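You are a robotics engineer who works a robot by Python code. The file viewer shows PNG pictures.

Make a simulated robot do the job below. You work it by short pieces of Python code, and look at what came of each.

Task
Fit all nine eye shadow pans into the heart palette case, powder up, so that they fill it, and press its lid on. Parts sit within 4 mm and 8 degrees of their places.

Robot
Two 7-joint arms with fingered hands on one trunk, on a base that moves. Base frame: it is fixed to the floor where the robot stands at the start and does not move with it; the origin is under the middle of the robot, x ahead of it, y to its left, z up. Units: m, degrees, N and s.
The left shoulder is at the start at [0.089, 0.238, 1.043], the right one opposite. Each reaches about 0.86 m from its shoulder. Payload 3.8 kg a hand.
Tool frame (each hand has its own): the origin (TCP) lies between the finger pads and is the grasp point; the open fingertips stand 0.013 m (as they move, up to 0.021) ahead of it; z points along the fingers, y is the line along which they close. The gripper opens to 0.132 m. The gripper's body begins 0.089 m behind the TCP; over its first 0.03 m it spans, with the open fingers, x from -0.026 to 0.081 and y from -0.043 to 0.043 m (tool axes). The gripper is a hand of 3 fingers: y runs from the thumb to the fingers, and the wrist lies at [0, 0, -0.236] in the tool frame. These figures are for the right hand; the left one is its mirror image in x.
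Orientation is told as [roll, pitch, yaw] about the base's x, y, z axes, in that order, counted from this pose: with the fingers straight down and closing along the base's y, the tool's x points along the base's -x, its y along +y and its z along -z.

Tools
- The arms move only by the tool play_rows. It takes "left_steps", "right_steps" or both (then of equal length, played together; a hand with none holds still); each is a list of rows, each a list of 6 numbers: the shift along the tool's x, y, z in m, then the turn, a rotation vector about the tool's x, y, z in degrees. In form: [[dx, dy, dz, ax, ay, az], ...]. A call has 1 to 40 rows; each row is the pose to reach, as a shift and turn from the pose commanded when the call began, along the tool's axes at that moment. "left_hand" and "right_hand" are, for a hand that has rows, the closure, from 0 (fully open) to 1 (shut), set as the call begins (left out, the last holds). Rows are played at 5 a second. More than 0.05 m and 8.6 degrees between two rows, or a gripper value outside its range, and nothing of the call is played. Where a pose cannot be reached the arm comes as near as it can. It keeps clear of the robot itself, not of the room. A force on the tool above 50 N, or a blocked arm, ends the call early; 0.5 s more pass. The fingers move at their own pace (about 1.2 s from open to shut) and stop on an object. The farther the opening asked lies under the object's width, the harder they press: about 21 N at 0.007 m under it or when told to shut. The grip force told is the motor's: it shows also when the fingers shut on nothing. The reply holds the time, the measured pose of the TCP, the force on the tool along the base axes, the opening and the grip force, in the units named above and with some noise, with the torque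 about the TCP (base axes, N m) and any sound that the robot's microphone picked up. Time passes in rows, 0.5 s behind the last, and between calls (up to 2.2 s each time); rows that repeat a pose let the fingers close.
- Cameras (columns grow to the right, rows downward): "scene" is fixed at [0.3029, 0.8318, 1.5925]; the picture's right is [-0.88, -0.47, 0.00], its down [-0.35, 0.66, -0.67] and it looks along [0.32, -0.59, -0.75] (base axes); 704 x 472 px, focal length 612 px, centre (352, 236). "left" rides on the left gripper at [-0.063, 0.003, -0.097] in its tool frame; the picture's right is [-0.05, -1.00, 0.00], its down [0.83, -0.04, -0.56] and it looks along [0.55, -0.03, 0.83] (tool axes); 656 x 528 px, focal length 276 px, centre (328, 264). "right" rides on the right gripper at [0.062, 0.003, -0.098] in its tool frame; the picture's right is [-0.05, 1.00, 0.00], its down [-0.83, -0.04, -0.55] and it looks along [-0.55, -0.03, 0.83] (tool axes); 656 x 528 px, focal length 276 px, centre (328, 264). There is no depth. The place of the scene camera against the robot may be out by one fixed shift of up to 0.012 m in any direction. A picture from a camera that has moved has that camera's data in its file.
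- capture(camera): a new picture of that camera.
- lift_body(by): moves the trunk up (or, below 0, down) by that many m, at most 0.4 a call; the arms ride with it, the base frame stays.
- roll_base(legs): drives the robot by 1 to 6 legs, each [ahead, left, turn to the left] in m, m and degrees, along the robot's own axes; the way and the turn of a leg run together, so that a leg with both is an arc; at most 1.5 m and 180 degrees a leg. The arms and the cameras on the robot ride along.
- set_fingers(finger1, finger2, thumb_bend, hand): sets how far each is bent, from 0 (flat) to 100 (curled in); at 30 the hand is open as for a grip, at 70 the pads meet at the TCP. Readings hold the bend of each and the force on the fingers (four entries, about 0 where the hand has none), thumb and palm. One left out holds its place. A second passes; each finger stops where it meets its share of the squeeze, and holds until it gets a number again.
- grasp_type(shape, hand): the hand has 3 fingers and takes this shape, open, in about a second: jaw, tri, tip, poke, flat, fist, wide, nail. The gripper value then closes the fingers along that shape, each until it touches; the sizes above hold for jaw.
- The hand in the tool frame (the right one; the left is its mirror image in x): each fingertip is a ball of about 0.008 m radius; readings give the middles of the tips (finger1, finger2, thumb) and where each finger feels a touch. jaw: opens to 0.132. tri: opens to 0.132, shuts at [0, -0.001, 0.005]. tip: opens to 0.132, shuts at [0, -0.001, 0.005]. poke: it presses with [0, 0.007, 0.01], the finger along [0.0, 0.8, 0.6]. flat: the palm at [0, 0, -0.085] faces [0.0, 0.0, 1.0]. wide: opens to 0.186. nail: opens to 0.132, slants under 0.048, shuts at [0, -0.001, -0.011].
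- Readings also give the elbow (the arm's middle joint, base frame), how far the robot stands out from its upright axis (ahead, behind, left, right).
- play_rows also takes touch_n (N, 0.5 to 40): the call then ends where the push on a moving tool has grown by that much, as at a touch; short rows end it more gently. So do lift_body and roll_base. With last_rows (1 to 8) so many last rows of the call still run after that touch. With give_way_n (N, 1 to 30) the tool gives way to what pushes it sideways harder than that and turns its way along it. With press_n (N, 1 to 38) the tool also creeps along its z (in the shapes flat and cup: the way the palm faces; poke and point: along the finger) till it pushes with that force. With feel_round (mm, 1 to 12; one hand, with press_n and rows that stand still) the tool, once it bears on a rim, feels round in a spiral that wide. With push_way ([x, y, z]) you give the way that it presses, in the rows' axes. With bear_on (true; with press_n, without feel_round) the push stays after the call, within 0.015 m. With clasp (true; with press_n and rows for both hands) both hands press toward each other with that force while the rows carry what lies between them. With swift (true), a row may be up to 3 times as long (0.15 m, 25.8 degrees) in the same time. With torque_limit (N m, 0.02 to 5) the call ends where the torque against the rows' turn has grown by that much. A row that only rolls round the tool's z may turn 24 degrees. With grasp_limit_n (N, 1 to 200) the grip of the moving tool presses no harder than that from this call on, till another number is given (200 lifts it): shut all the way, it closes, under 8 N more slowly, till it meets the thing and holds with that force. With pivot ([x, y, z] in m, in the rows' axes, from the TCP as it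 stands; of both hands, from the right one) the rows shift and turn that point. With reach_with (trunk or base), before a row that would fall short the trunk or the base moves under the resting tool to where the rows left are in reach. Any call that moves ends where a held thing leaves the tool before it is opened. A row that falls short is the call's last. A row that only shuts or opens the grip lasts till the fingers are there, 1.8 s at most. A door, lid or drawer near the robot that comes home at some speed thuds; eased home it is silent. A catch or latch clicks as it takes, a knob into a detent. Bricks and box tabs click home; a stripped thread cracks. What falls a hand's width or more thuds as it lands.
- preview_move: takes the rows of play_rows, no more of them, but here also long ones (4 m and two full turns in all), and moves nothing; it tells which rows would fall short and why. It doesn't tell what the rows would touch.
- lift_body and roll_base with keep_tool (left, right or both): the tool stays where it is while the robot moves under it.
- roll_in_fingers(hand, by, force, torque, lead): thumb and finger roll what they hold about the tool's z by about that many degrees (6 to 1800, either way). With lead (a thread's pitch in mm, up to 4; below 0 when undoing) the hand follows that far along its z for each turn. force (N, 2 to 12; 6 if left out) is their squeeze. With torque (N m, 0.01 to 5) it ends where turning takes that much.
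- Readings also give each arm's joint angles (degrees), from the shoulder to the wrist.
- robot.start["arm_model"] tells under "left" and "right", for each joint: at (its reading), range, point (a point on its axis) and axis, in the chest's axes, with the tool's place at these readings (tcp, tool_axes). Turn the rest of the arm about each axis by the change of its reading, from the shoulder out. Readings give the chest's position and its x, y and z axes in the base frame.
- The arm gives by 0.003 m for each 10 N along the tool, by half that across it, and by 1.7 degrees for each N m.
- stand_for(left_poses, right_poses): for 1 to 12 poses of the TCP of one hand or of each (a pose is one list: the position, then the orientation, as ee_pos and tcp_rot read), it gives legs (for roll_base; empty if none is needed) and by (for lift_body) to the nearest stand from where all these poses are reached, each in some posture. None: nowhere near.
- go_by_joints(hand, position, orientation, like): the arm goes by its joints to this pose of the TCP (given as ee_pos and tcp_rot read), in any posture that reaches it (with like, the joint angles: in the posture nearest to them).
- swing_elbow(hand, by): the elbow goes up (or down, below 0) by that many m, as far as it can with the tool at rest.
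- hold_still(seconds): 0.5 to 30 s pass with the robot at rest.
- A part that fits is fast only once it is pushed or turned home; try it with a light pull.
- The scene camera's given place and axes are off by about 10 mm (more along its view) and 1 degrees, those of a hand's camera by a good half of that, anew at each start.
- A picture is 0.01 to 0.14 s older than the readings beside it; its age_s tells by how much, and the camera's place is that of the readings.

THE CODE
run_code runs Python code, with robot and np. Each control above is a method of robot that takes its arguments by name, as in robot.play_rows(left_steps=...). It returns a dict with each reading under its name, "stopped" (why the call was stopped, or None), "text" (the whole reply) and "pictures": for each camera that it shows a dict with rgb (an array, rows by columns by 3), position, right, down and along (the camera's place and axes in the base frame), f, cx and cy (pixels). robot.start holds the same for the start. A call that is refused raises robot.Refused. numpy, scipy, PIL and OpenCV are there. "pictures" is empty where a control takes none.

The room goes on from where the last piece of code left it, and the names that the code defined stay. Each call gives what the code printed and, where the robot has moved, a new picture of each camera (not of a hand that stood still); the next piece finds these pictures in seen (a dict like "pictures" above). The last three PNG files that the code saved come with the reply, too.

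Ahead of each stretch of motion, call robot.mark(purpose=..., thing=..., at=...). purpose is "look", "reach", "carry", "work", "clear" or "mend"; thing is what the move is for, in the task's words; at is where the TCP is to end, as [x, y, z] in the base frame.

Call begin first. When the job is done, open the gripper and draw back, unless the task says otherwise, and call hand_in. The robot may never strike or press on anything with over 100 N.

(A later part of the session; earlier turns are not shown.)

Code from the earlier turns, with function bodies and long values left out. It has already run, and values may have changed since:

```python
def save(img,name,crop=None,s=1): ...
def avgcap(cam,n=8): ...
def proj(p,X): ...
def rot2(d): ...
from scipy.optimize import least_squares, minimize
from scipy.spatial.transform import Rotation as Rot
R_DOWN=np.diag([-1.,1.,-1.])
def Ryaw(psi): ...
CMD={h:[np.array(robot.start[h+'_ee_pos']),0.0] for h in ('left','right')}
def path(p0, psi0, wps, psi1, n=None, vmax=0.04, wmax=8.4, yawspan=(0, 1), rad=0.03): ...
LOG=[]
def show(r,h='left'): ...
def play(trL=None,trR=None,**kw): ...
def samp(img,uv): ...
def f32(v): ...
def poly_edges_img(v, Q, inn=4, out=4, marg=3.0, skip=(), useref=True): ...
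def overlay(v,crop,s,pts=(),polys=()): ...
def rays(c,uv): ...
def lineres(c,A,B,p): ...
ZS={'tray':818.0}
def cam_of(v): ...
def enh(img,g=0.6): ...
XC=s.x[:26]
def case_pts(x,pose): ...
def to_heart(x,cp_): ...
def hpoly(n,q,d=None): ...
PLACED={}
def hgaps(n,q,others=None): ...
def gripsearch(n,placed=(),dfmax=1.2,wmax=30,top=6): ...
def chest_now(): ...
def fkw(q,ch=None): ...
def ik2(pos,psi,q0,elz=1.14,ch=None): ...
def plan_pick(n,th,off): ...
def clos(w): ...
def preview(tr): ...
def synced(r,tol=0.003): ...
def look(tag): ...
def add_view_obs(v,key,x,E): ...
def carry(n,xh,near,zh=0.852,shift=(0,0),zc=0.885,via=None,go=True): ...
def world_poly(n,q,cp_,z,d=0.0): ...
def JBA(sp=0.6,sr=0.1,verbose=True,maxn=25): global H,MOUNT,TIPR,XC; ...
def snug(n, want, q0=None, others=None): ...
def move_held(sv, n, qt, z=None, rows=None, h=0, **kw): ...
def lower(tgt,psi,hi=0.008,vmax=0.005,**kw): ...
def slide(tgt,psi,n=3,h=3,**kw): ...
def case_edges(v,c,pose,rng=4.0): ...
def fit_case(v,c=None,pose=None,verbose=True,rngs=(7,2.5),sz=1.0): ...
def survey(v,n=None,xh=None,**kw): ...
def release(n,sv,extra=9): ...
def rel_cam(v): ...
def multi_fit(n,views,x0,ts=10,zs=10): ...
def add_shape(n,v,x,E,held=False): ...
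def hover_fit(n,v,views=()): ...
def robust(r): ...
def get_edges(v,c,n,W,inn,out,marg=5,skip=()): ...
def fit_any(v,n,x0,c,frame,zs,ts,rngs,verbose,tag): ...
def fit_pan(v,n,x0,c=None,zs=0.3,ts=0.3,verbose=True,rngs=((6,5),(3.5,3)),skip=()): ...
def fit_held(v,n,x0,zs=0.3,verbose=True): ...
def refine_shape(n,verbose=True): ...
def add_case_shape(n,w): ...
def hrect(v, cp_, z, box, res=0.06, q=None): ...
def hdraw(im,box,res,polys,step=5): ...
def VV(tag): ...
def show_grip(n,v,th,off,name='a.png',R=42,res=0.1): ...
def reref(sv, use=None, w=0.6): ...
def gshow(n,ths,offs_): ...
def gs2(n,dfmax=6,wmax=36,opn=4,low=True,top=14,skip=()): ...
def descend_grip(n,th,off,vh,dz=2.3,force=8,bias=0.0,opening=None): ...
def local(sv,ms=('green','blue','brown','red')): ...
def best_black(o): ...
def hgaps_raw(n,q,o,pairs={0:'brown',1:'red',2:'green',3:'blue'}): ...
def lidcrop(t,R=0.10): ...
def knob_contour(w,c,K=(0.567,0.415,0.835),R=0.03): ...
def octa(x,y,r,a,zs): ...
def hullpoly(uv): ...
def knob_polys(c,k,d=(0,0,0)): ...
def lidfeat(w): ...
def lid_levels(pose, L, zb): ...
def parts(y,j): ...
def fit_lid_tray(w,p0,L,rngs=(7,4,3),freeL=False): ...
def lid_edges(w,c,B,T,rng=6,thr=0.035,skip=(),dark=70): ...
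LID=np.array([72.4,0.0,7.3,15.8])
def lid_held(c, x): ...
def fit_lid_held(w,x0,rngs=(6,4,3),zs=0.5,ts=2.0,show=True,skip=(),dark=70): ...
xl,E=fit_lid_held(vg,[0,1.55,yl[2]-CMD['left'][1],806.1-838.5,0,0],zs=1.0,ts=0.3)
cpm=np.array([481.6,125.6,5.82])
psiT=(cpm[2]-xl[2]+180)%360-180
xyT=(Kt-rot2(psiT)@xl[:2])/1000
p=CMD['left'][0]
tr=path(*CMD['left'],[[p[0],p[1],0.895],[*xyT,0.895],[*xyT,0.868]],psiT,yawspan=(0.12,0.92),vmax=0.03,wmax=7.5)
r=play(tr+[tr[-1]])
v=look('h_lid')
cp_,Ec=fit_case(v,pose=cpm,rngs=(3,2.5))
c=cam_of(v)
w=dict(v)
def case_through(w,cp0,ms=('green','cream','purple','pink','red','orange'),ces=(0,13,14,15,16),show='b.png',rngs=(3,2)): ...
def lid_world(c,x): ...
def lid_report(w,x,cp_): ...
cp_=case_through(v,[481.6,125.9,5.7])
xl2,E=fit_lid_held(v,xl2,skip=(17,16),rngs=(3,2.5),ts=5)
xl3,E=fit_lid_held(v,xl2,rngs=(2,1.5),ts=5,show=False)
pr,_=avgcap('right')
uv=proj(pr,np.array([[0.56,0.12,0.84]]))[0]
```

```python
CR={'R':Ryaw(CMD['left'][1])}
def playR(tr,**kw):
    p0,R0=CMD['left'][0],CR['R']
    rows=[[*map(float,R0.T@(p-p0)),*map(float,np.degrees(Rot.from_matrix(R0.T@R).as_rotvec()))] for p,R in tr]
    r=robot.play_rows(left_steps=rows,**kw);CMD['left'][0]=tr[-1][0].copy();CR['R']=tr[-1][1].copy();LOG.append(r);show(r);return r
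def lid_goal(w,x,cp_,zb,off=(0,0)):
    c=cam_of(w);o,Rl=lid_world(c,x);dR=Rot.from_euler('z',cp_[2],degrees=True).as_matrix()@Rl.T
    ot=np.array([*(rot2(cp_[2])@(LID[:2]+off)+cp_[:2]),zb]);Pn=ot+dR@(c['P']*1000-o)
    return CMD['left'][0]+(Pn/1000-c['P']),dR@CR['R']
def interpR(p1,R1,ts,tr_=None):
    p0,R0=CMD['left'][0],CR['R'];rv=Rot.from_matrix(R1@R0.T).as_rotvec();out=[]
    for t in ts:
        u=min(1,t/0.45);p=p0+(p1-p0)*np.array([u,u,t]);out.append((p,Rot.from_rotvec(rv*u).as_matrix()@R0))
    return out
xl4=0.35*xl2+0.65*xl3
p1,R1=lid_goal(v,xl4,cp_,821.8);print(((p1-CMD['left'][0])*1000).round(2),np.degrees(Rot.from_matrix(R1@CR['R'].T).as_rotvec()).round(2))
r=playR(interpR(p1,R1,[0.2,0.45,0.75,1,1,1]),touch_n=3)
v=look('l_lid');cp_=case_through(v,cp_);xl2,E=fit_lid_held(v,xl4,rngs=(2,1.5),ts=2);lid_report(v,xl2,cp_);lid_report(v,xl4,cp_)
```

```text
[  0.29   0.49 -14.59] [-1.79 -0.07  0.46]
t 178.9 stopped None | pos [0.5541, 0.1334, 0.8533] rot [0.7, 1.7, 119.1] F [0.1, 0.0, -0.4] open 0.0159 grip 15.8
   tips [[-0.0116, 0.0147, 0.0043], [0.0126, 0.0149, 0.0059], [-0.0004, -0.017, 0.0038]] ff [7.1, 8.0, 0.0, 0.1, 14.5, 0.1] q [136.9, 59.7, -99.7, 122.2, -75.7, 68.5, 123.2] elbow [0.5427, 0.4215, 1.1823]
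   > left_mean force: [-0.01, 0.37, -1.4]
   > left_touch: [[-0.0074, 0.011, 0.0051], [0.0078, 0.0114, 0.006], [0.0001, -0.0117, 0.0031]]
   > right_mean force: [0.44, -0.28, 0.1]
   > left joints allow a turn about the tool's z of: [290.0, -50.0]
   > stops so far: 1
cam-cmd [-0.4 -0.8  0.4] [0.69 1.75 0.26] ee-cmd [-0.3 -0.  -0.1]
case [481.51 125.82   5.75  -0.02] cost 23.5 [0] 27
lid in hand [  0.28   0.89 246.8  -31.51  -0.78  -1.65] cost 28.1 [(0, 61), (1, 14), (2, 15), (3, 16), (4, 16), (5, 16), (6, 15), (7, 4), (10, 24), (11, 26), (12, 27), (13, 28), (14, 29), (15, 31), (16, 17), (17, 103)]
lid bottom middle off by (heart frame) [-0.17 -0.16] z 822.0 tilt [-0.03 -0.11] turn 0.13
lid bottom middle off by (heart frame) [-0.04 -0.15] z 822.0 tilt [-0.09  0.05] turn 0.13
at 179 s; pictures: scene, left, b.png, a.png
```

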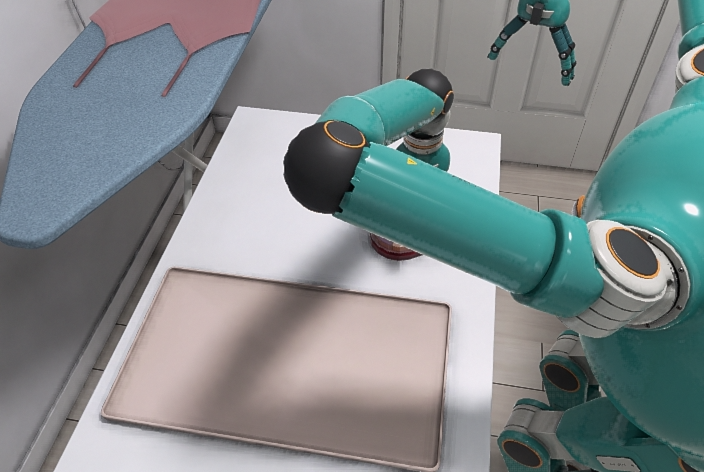

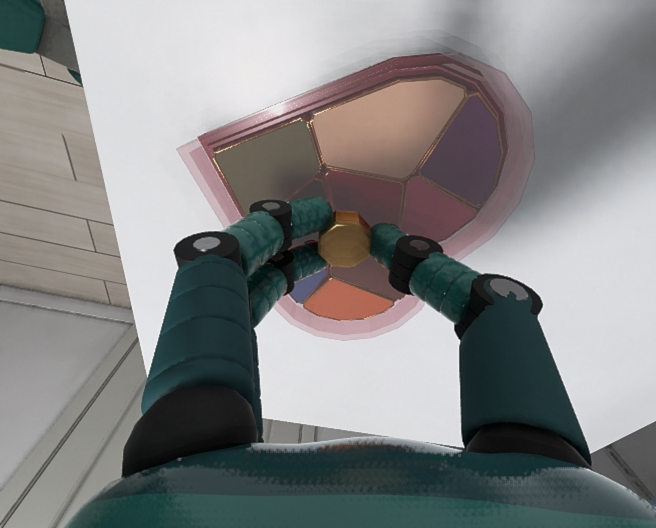

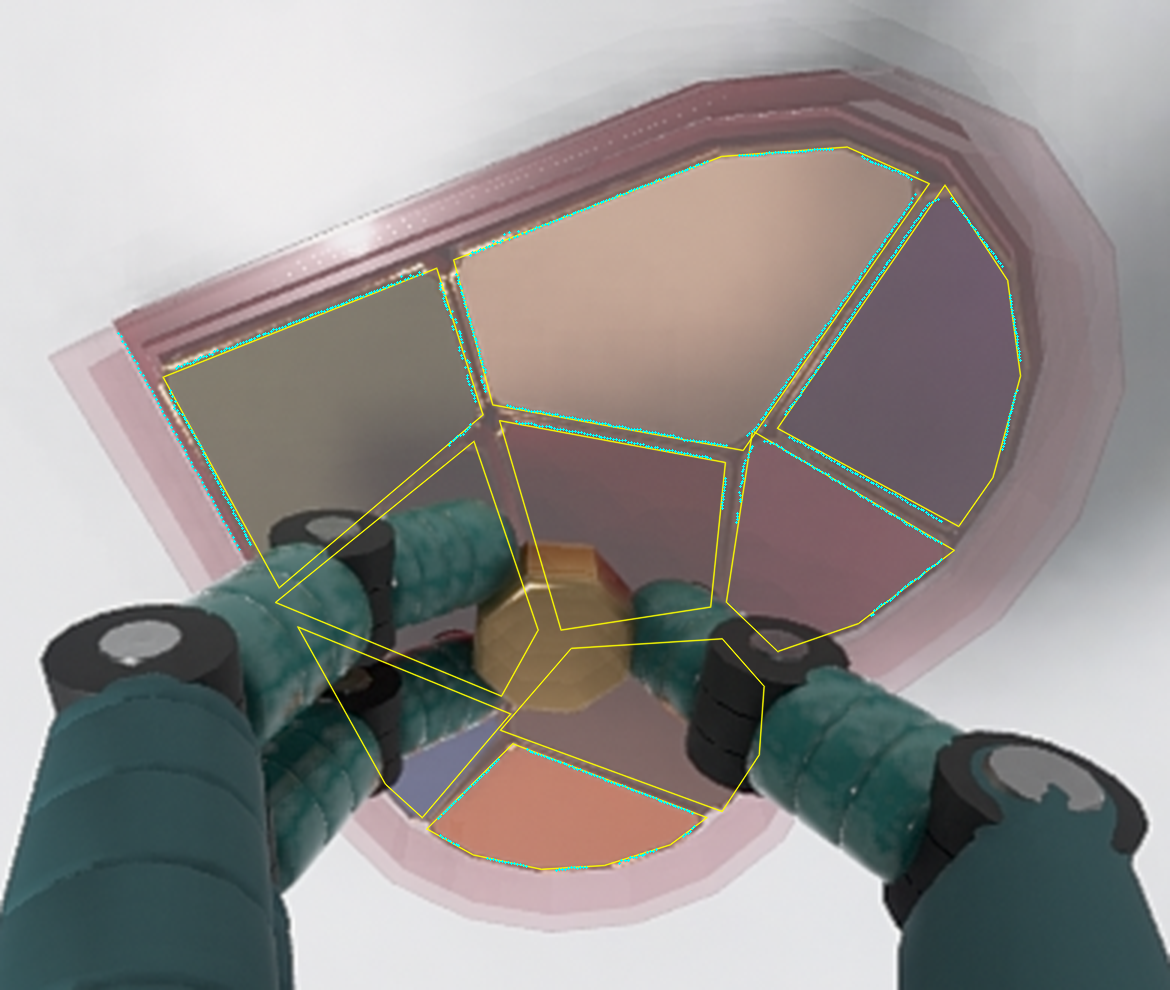

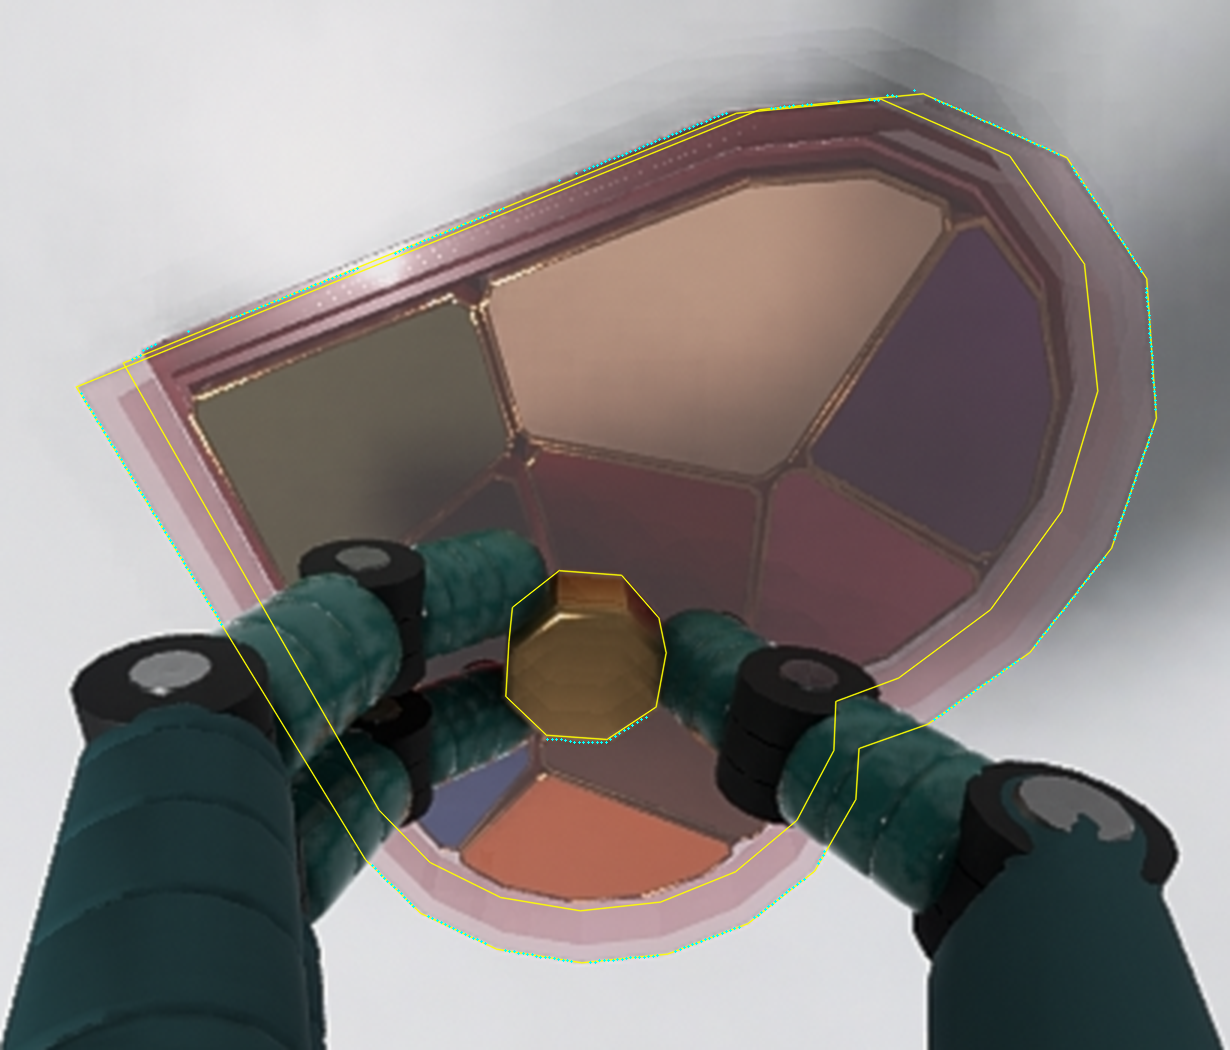

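```python
p0=CMD['left'][0].copy();R0=CR['R'].copy()
robot.mark(purpose='work',thing='lid',at=[float(p0[0]),float(p0[1]),0.846])
r=playR([(p0-[0,0,0.0015*k],R0) for k in range(1,7)],touch_n=4)
print(r['text'])
if r['stopped'] is not None: CMD['left'][0][2]=r['left_ee_pos'][2]
v=look('t_lid');cp_=case_through(v,cp_);xl2,E=fit_lid_held(v,xl4,rngs=(3,2),ts=2,skip=(16,17));lid_report(v,xl2,cp_)
pr,_=avgcap('right');uv=proj(pr,np.array([[0.56,0.12,0.83]]))[0]
save(overlay(dict(rgb=enh(pr['rgb'],0.7)),(int(uv[0])-80,int(uv[1])-55,int(uv[0])+80,int(uv[1])+45),7),'c.png')
```

```text
t 180.9 stopped stopped in row 6 (left hand): the force on the tool changed by as much as was asked; the commanded pose now lies on the row's line, as far along as the tool got | pos [0.5545, 0.1334, 0.8472] rot [0.7, 1.8, 119.2] F [0.5, 0.0, 1.8] open 0.0161 grip 15.8
   tips [[-0.0116, 0.0147, 0.0043], [0.0126, 0.0149, 0.0059], [-0.0004, -0.017, 0.0038]] ff [7.6, 8.9, 0.0, 0.0, 16.3, 0.0] q [136.1, 59.4, -99.9, 122.5, -76.7, 68.1, 123.7] elbow [0.5449, 0.4259, 1.1785]
   > left_touch: [[-0.0074, 0.0109, 0.0054], [0.0078, 0.011, 0.0062], [0.0007, -0.0104, 0.0044]]
   > left joints allow a turn about the tool's z of: [300.0, -50.0]
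   > stops so far: 1
   > stopped in row 6 (left hand): the force on the tool changed by as much as was asked; the commanded pose now lies on the row's line, as far along as the tool got
t: 180.9
left_ee_pos: [0.5545, 0.1334, 0.8472]
left_tcp_rot: [0.7, 1.8, 119.2]
left_ft_force: [0.5, 0.0, 1.8]
left_wrist_torque: [0.02, 0.0, 0.02]
left_opening: 0.0161
left_gripper_force: 15.8
left_shape: jaw
left_bend: [66.0, 66.0, 65.0]
left_finger forces: [7.6, 8.9, 0.0, 0.0, 16.3, 0.0]
left_fingertips: [[-0.0116, 0.0147, 0.0043], [0.0126, 0.0149, 0.0059], [-0.0004, -0.017, 0.0038]]
left_touch: [[-0.0074, 0.0109, 0.0054], [0.0078, 0.011, 0.0062], [0.0007, -0.0104, 0.0044]]
left_joint angles: [136.1, 59.4, -99.9, 122.5, -76.7, 68.1, 123.7]
left_elbow: [0.5449, 0.4259, 1.1785]
right_ee_pos: [0.4898, -0.223, 0.9494]
right_tcp_rot: [0.1, -0.2, 86.8]
right_ft_force: [-0.5, -0.4, 0.6]
right_wrist_torque: [0.01, 0.01, 0.0]
right_opening: 0.132
right_gripper_force: 0.0
right_shape: jaw
right_bend: [30.0, 30.0, 30.0]
right_finger forces: [0.0, 0.0, 0.0, 0.0, 0.0, 0.0]
right_fingertips: [[0.0119, 0.0743, 0.0045], [-0.0119, 0.0738, 0.0047], [-0.0002, -0.0754, 0.0034]]
right_joint angles: [102.9, 95.7, -49.9, 125.5, 111.6, -99.4, -125.6]
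right_elbow: [0.2848, -0.4361, 1.1259]
left joints allow a turn about the tool's z of: [300.0, -50.0]
trunk travel left (down, up): [-0.352, 0.129]
robot x, y, heading: [0.1316, 0.1121, -8.3]
stands out: [0.484, 0.28, 0.435, 0.589]
chest position: [0.1813, 0.1066, 1.0503]
chest axes: [[0.8671, -0.1212, -0.4832], [0.1385, 0.9904, 0.0], [0.4785, -0.0669, 0.8755]]
stops so far: 1
stopped in row 6 (left hand): the force on the tool changed by as much as was asked; the commanded pose now lies on the row's line, as far along as the tool got
cam-cmd [-0.6 -1.   0.3] [0.7  1.75 0.34] ee-cmd [ 0.1 -0.   0. ]
case [481.77 125.45   5.81  -0.18] cost 25.1 [0] 28
lid in hand [  0.06   0.31 246.74 -31.26  -0.35  -1.79] cost 15.2 [(0, 60), (1, 14), (2, 15), (3, 16), (4, 16), (5, 16), (6, 15), (7, 4), (10, 24), (11, 26), (12, 27), (13, 27), (14, 29), (15, 31)]
lid bottom middle off by (heart frame) [0.06 0.08] z 815.9 tilt [-0.12  0.33] turn 0.10
at 181 s; pictures: scene, left, b.png, a.png, c.png
```

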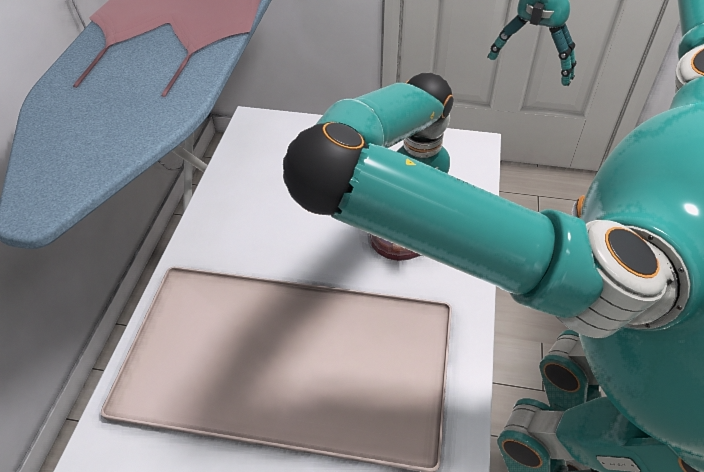

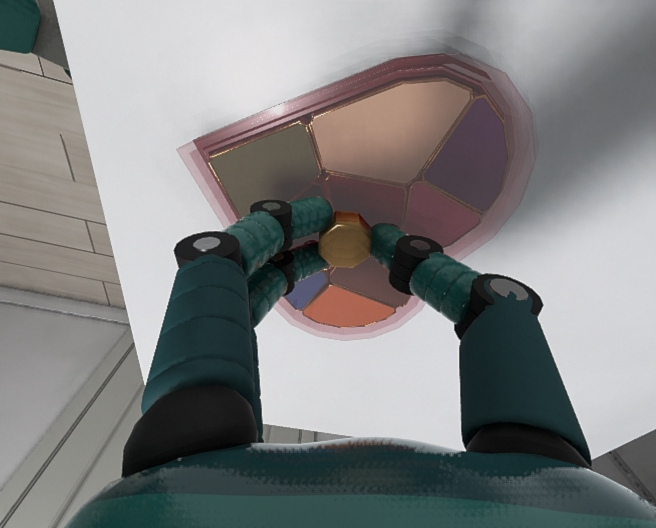

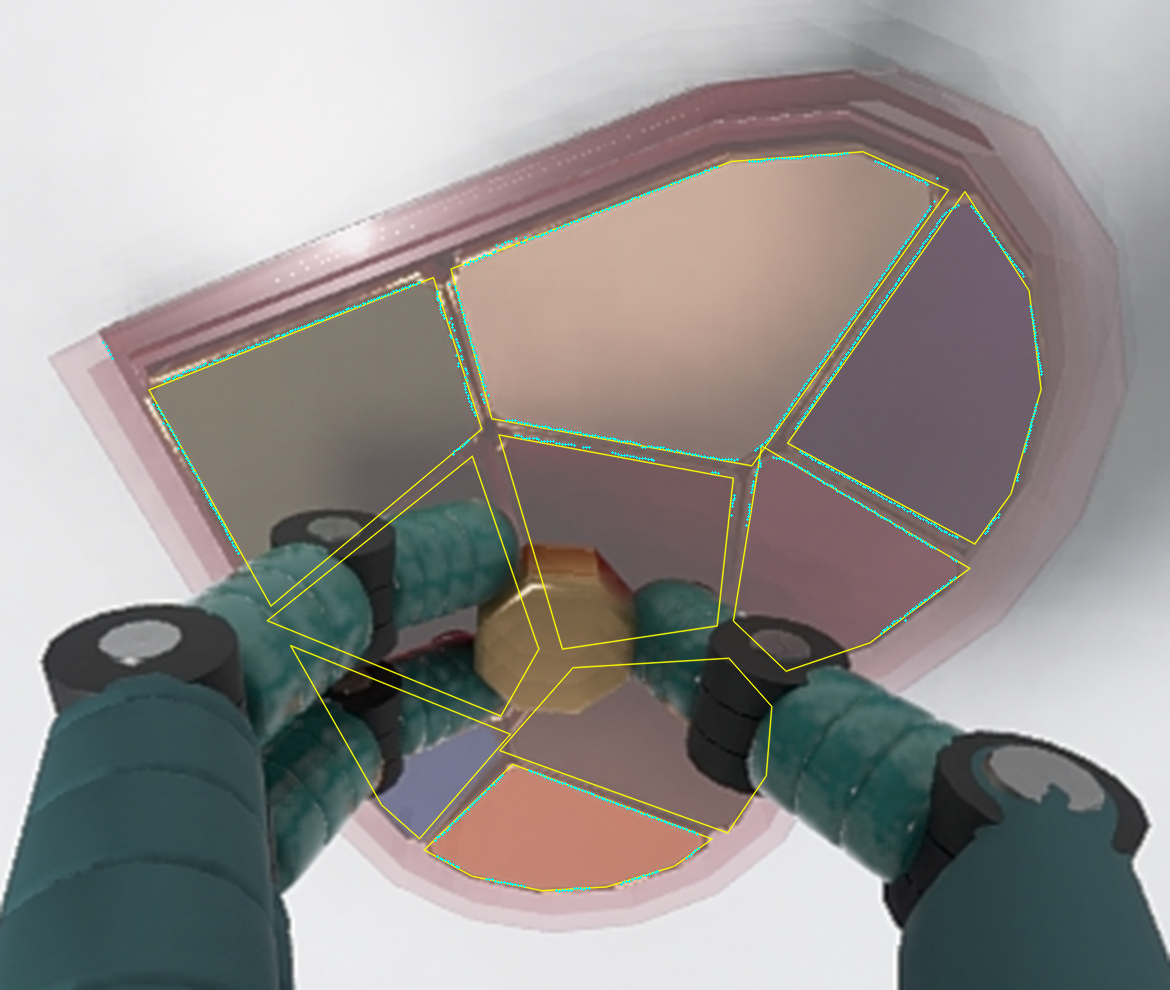

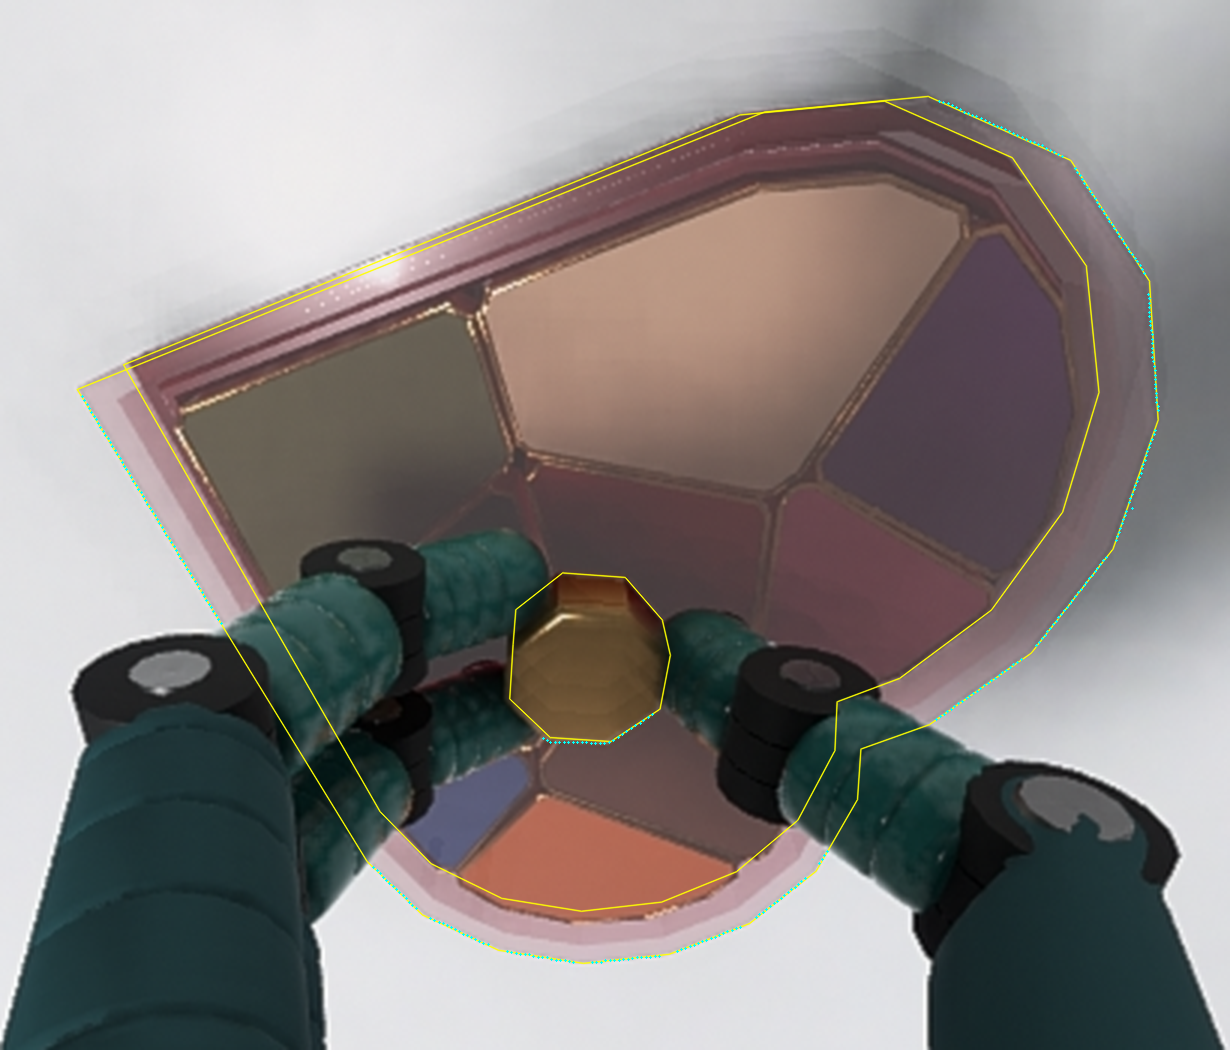

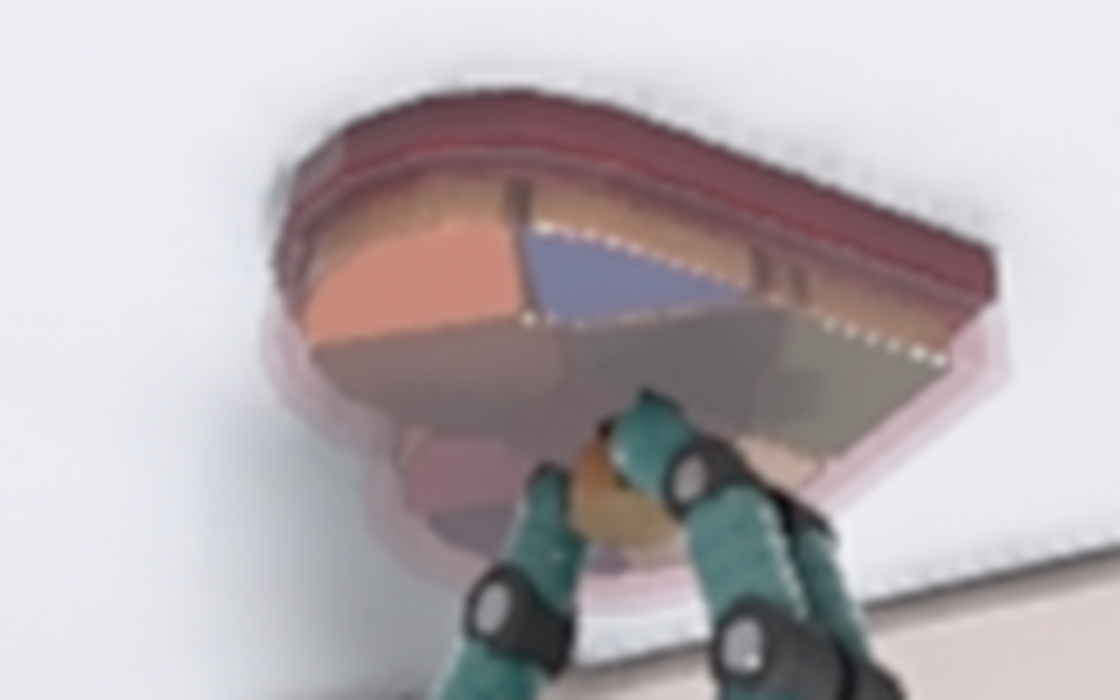

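```python
pw=[float(a) for a in CR['R'].T@[0,0,-1]]
r=robot.play_rows(left_steps=[[0,0,0,0,0,0]]*8,press_n=25,push_way=pw);LOG.append(r);show(r);print(r['text'])
CMD['left'][0]=np.array(r['left_ee_pos'])
v=look('p_lid');cp_=case_through(v,cp_);xl2,E=fit_lid_held(v,xl2,rngs=(4,3,2),ts=2,zs=1.5,skip=(16,17));lid_report(v,xl2,cp_)
pr,_=avgcap('right');uv=proj(pr,np.array([[0.56,0.12,0.83]]))[0]
save(overlay(dict(rgb=enh(pr['rgb'],0.7)),(int(uv[0])-80,int(uv[1])-55,int(uv[0])+80,int(uv[1])+45),7),'c.png')
```

```text
t 182.7 stopped None | pos [0.5542, 0.1334, 0.8447] rot [0.3, 2.2, 119.1] F [-0.1, 1.6, 25.2] open 0.018 grip 15.8
   tips [[-0.0125, 0.0156, 0.004], [0.0127, 0.0151, 0.0048], [0.0001, -0.0168, 0.0024]] ff [9.8, 12.6, 0.0, 0.0, 27.6, 0.0] q [135.7, 59.3, -100.0, 122.6, -77.8, 67.8, 124.3] elbow [0.5481, 0.4249, 1.1782]
   > left_mean force: [0.61, 1.73, 19.31]
   > left_touch: [[-0.0078, 0.0101, 0.005], [0.0084, 0.0105, 0.007], [-0.0009, -0.0138, 0.0071]]
   > right_mean force: [-0.12, 0.38, -0.08]
   > left joints allow a turn about the tool's z of: [300.0, -50.0]
   > heard: snap
   > stops so far: 1
t: 182.7
left_ee_pos: [0.5542, 0.1334, 0.8447]
left_tcp_rot: [0.3, 2.2, 119.1]
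left_ft_force: [-0.1, 1.6, 25.2]
left_mean force: [0.61, 1.73, 19.31]
left_wrist_torque: [0.12, -0.03, 0.02]
left_opening: 0.018
left_gripper_force: 15.8
left_shape: jaw
left_bend: [66.0, 66.0, 64.0]
left_finger forces: [9.8, 12.6, 0.0, 0.0, 27.6, 0.0]
left_fingertips: [[-0.0125, 0.0156, 0.004], [0.0127, 0.0151, 0.0048], [0.0001, -0.0168, 0.0024]]
left_touch: [[-0.0078, 0.0101, 0.005], [0.0084, 0.0105, 0.007], [-0.0009, -0.0138, 0.0071]]
left_joint angles: [135.7, 59.3, -100.0, 122.6, -77.8, 67.8, 124.3]
left_elbow: [0.5481, 0.4249, 1.1782]
right_ee_pos: [0.4876, -0.2232, 0.9491]
right_tcp_rot: [0.1, -0.2, 86.8]
right_ft_force: [0.4, -0.3, 0.4]
right_mean force: [-0.12, 0.38, -0.08]
right_wrist_torque: [-0.01, 0.02, -0.01]
right_opening: 0.132
right_gripper_force: 0.1
right_shape: jaw
right_bend: [30.0, 30.0, 30.0]
right_finger forces: [0.0, 0.0, 0.0, 0.0, 0.1, 0.1]
right_fingertips: [[0.0119, 0.0743, 0.0045], [-0.0119, 0.0738, 0.0047], [-0.0002, -0.0754, 0.0034]]
right_joint angles: [102.9, 95.6, -50.0, 125.5, 111.5, -99.3, -125.6]
right_elbow: [0.2848, -0.4361, 1.1259]
left joints allow a turn about the tool's z of: [300.0, -50.0]
trunk travel left (down, up): [-0.352, 0.129]
robot x, y, heading: [0.1316, 0.1121, -8.3]
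stands out: [0.483, 0.28, 0.435, 0.589]
chest position: [0.1797, 0.1083, 1.0501]
chest axes: [[0.8677, -0.1213, -0.482], [0.1385, 0.9904, 0.0], [0.4774, -0.0667, 0.8762]]
heard: snap
stops so far: 1
cam-cmd [-1.2  2.3  0.2] [0.32 2.08 0.32] ee-cmd [0. 0. 0.]
case [480.88 126.68   5.77  -0.4 ] cost 27.6 [0, 14, 15] 26
lid in hand [  0.12   0.33 246.71 -29.77   0.05  -2.16] cost 13.9 [(0, 60), (1, 14), (2, 15), (3, 16), (4, 16), (5, 16), (6, 15), (7, 4), (10, 23), (11, 26), (12, 27), (13, 28), (14, 29), (15, 29)]
lid bottom middle off by (heart frame) [ 0.51 -0.26] z 814.6 tilt [-0.12  0.34] turn 0.06
at 183 s; pictures: scene, b.png, a.png, c.png
```

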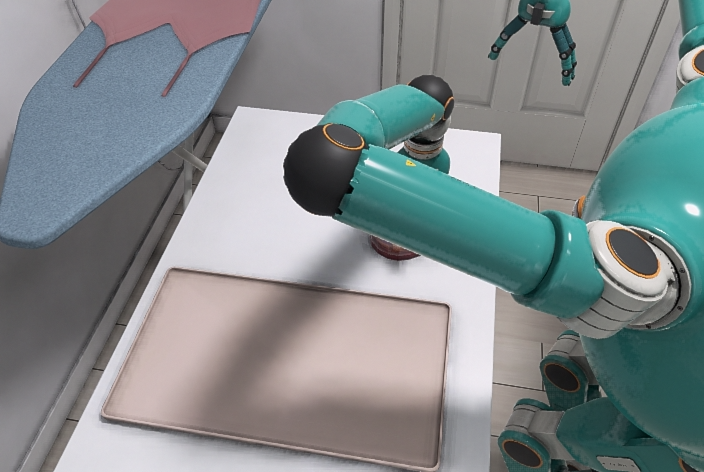

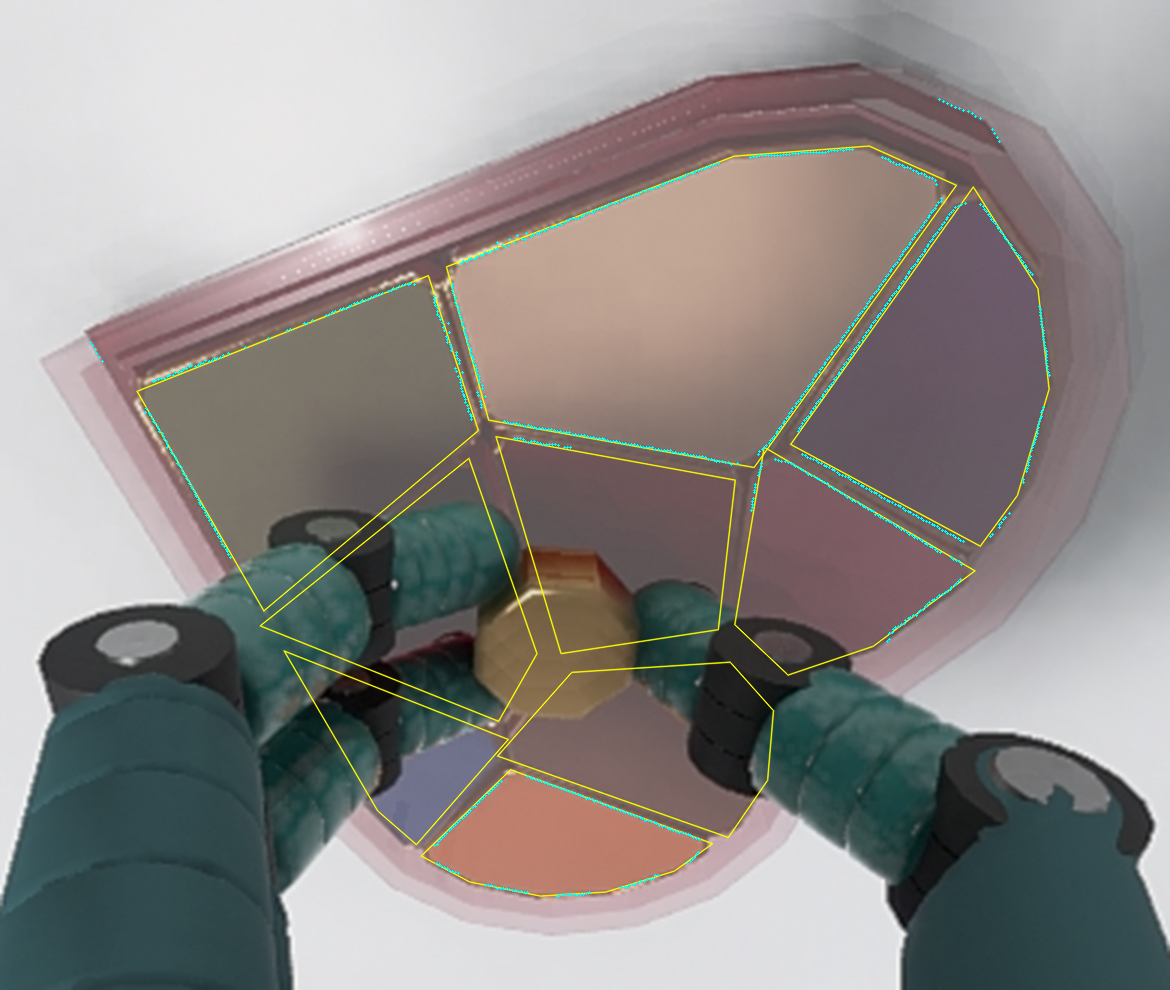

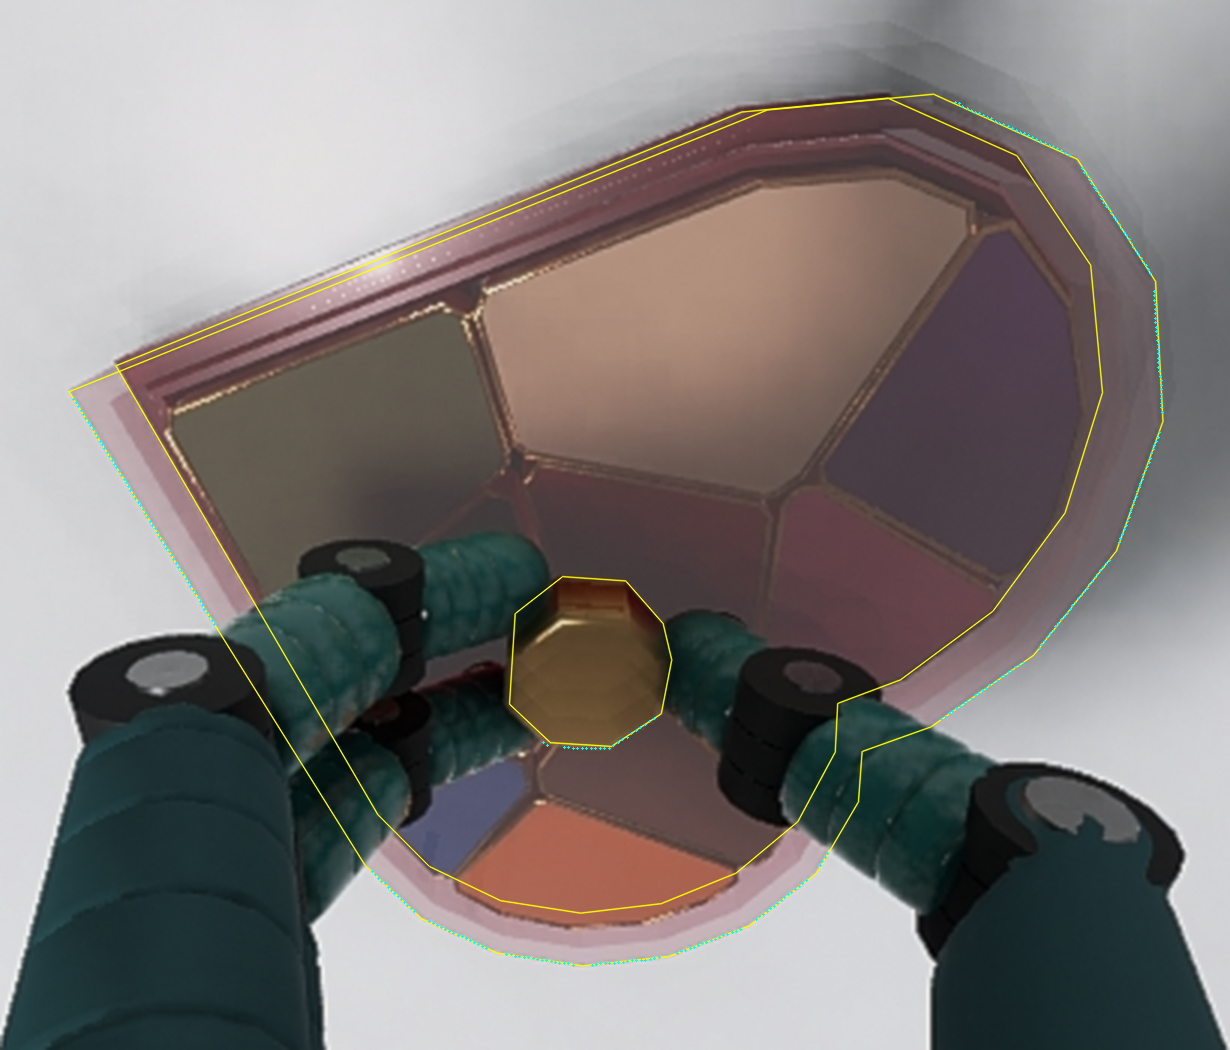

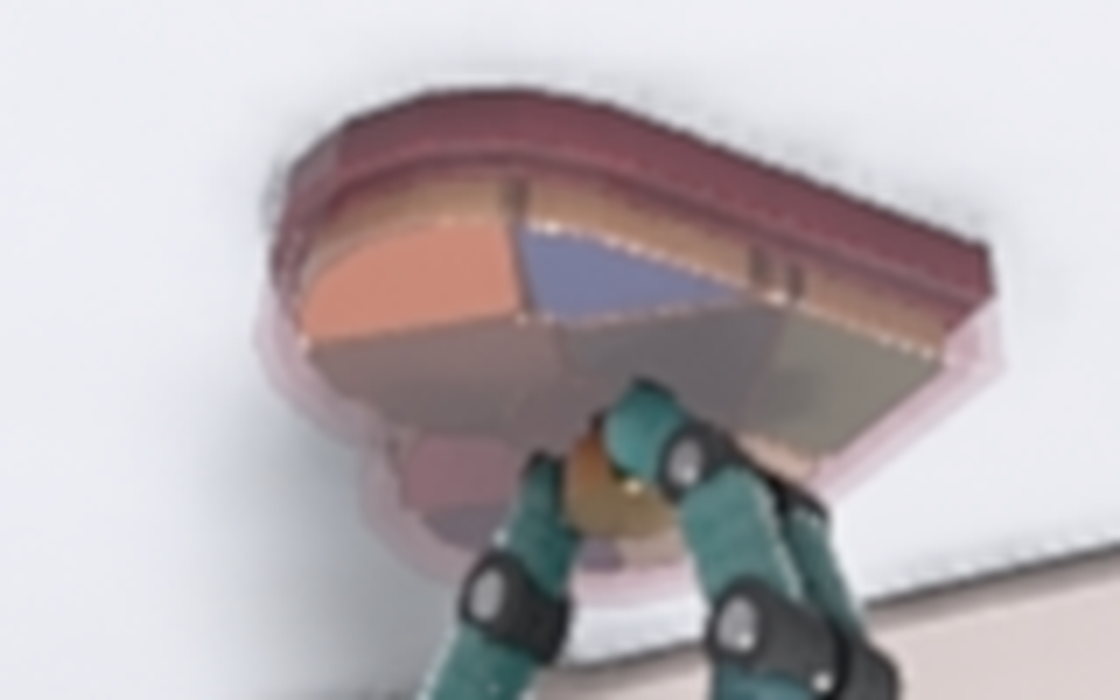

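```python
r=robot.hold_still(seconds=0.5);LOG.append(r);show(r)
```

```text
t 183.2 stopped None | pos [0.5542, 0.1334, 0.8447] rot [0.3, 2.2, 119.1] F [1.1, 2.0, 24.2] open 0.018 grip 16.5
   tips [[-0.0125, 0.0156, 0.004], [0.0127, 0.0151, 0.0048], [0.0001, -0.0168, 0.0024]] ff [9.8, 12.6, 0.0, 0.0, 27.6, 0.0] q [135.7, 59.3, -99.9, 122.6, -77.8, 67.8, 124.3] elbow [0.5481, 0.4249, 1.1782]
   > left_mean force: [0.08, 2.96, 25.1]
   > left_touch: [[-0.0084, 0.0108, 0.0053], [0.0071, 0.0107, 0.0061], [-0.0007, -0.0138, 0.007]]
   > right_mean force: [0.01, -0.16, 0.22]
   > stops so far: 1
at 183 s; pictures: scene
```

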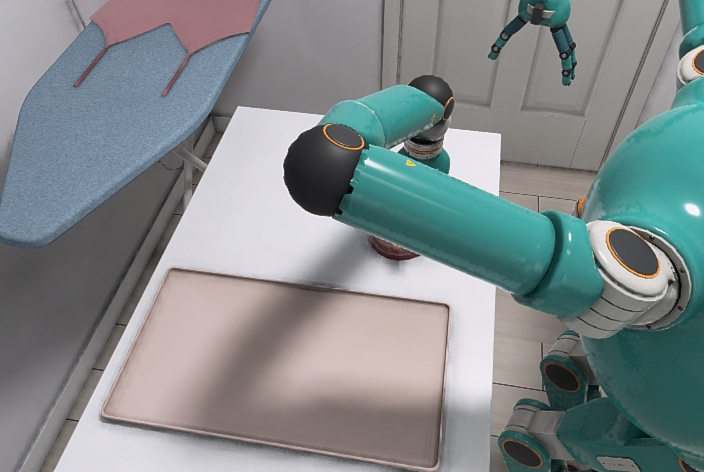

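```python
up=CR['R'].T@np.array([0,0,1.0])
def rise(d,n,h,**kw):
    rows=[[*map(float,up*d/1000*k/n),0,0,0] for k in range(1,n+1)];rows+=[rows[-1]]*h
    r=robot.play_rows(left_steps=rows,**kw);LOG.append(r);show(r);return r
r=rise(8.0,3,2)
```

```text
t 184.3 stopped None | pos [0.5549, 0.1334, 0.8453] rot [0.5, 2.0, 119.1] F [1.3, -1.3, 6.5] open 0.0178 grip 15.7
   tips [[-0.0125, 0.0156, 0.004], [0.0127, 0.0151, 0.0048], [0.0, -0.0176, 0.0048]] ff [8.0, 10.3, 0.1, 0.0, 17.1, 0.0] q [135.7, 59.4, -99.7, 122.6, -77.3, 68.0, 124.0] elbow [0.5458, 0.4225, 1.1778]
   > left_mean force: [0.37, -0.35, 7.04]
   > left_touch: [[-0.0076, 0.0111, 0.0046], [0.0079, 0.0106, 0.0053], [-0.0003, -0.0109, 0.0037]]
   > right_mean force: [0.01, 0.02, 0.18]
   > left joints allow a turn about the tool's z of: [290.0, -50.0]
   > stops so far: 1
at 184 s; pictures: scene
```

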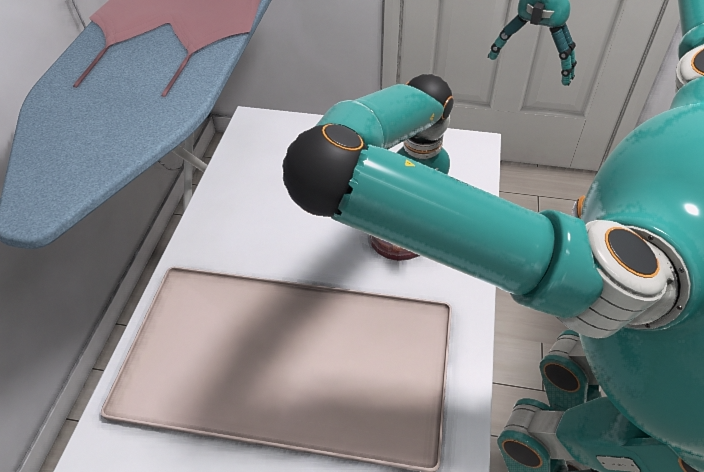

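```python
r=rise(4.7,3,3);CMD['left'][0]=np.array(r['left_ee_pos'])
v=look('pull_lid');cp_=case_through(v,cp_);xl2,E=fit_lid_held(v,xl2,rngs=(4,3,2),ts=2,zs=1.5,skip=(16,17),show=False);lid_report(v,xl2,cp_)
pr,_=avgcap('right');uv=proj(pr,np.array([[0.56,0.12,0.83]]))[0]
save(overlay(dict(rgb=enh(pr['rgb'],0.7)),(int(uv[0])-80,int(uv[1])-55,int(uv[0])+80,int(uv[1])+45),7),'c.png')
```

```text
t 185.6 stopped None | pos [0.5548, 0.1343, 0.8462] rot [0.7, 1.7, 119.1] F [0.7, -1.3, -2.4] open 0.0171 grip 15.4
   tips [[-0.0112, 0.0148, 0.0052], [0.0127, 0.0151, 0.0048], [0.0, -0.0176, 0.0048]] ff [6.9, 9.1, 0.0, 0.0, 14.6, 0.0] q [135.7, 59.4, -99.6, 122.4, -77.0, 68.2, 123.8] elbow [0.5458, 0.4225, 1.1778]
   > left_mean force: [1.16, -0.79, -2.66]
   > left_touch: [[-0.008, 0.0112, 0.0049], [0.0081, 0.0108, 0.0056], [-0.0001, -0.0113, 0.0028]]
   > right_mean force: [-0.22, -0.08, -0.14]
   > left joints allow a turn about the tool's z of: [290.0, -50.0]
   > stops so far: 1
cam-cmd [-1.7 -2.1  0.4] [0.68 1.78 0.3 ] ee-cmd [0. 0. 0.]
case [481.35 126.32   5.8   -0.37] cost 24.9 [0, 14, 15] 26
lid in hand [  0.07   0.41 246.72 -31.22  -0.37  -1.78] cost 18.8 [(0, 60), (1, 14), (2, 15), (3, 16), (4, 16), (5, 16), (6, 15), (7, 4), (10, 24), (11, 26), (12, 27), (13, 27), (14, 29), (15, 29)]
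lid bottom middle off by (heart frame) [ 0.47 -0.25] z 814.7 tilt [-0.09  0.31] turn 0.01
at 186 s; pictures: scene, b.png, c.png
```

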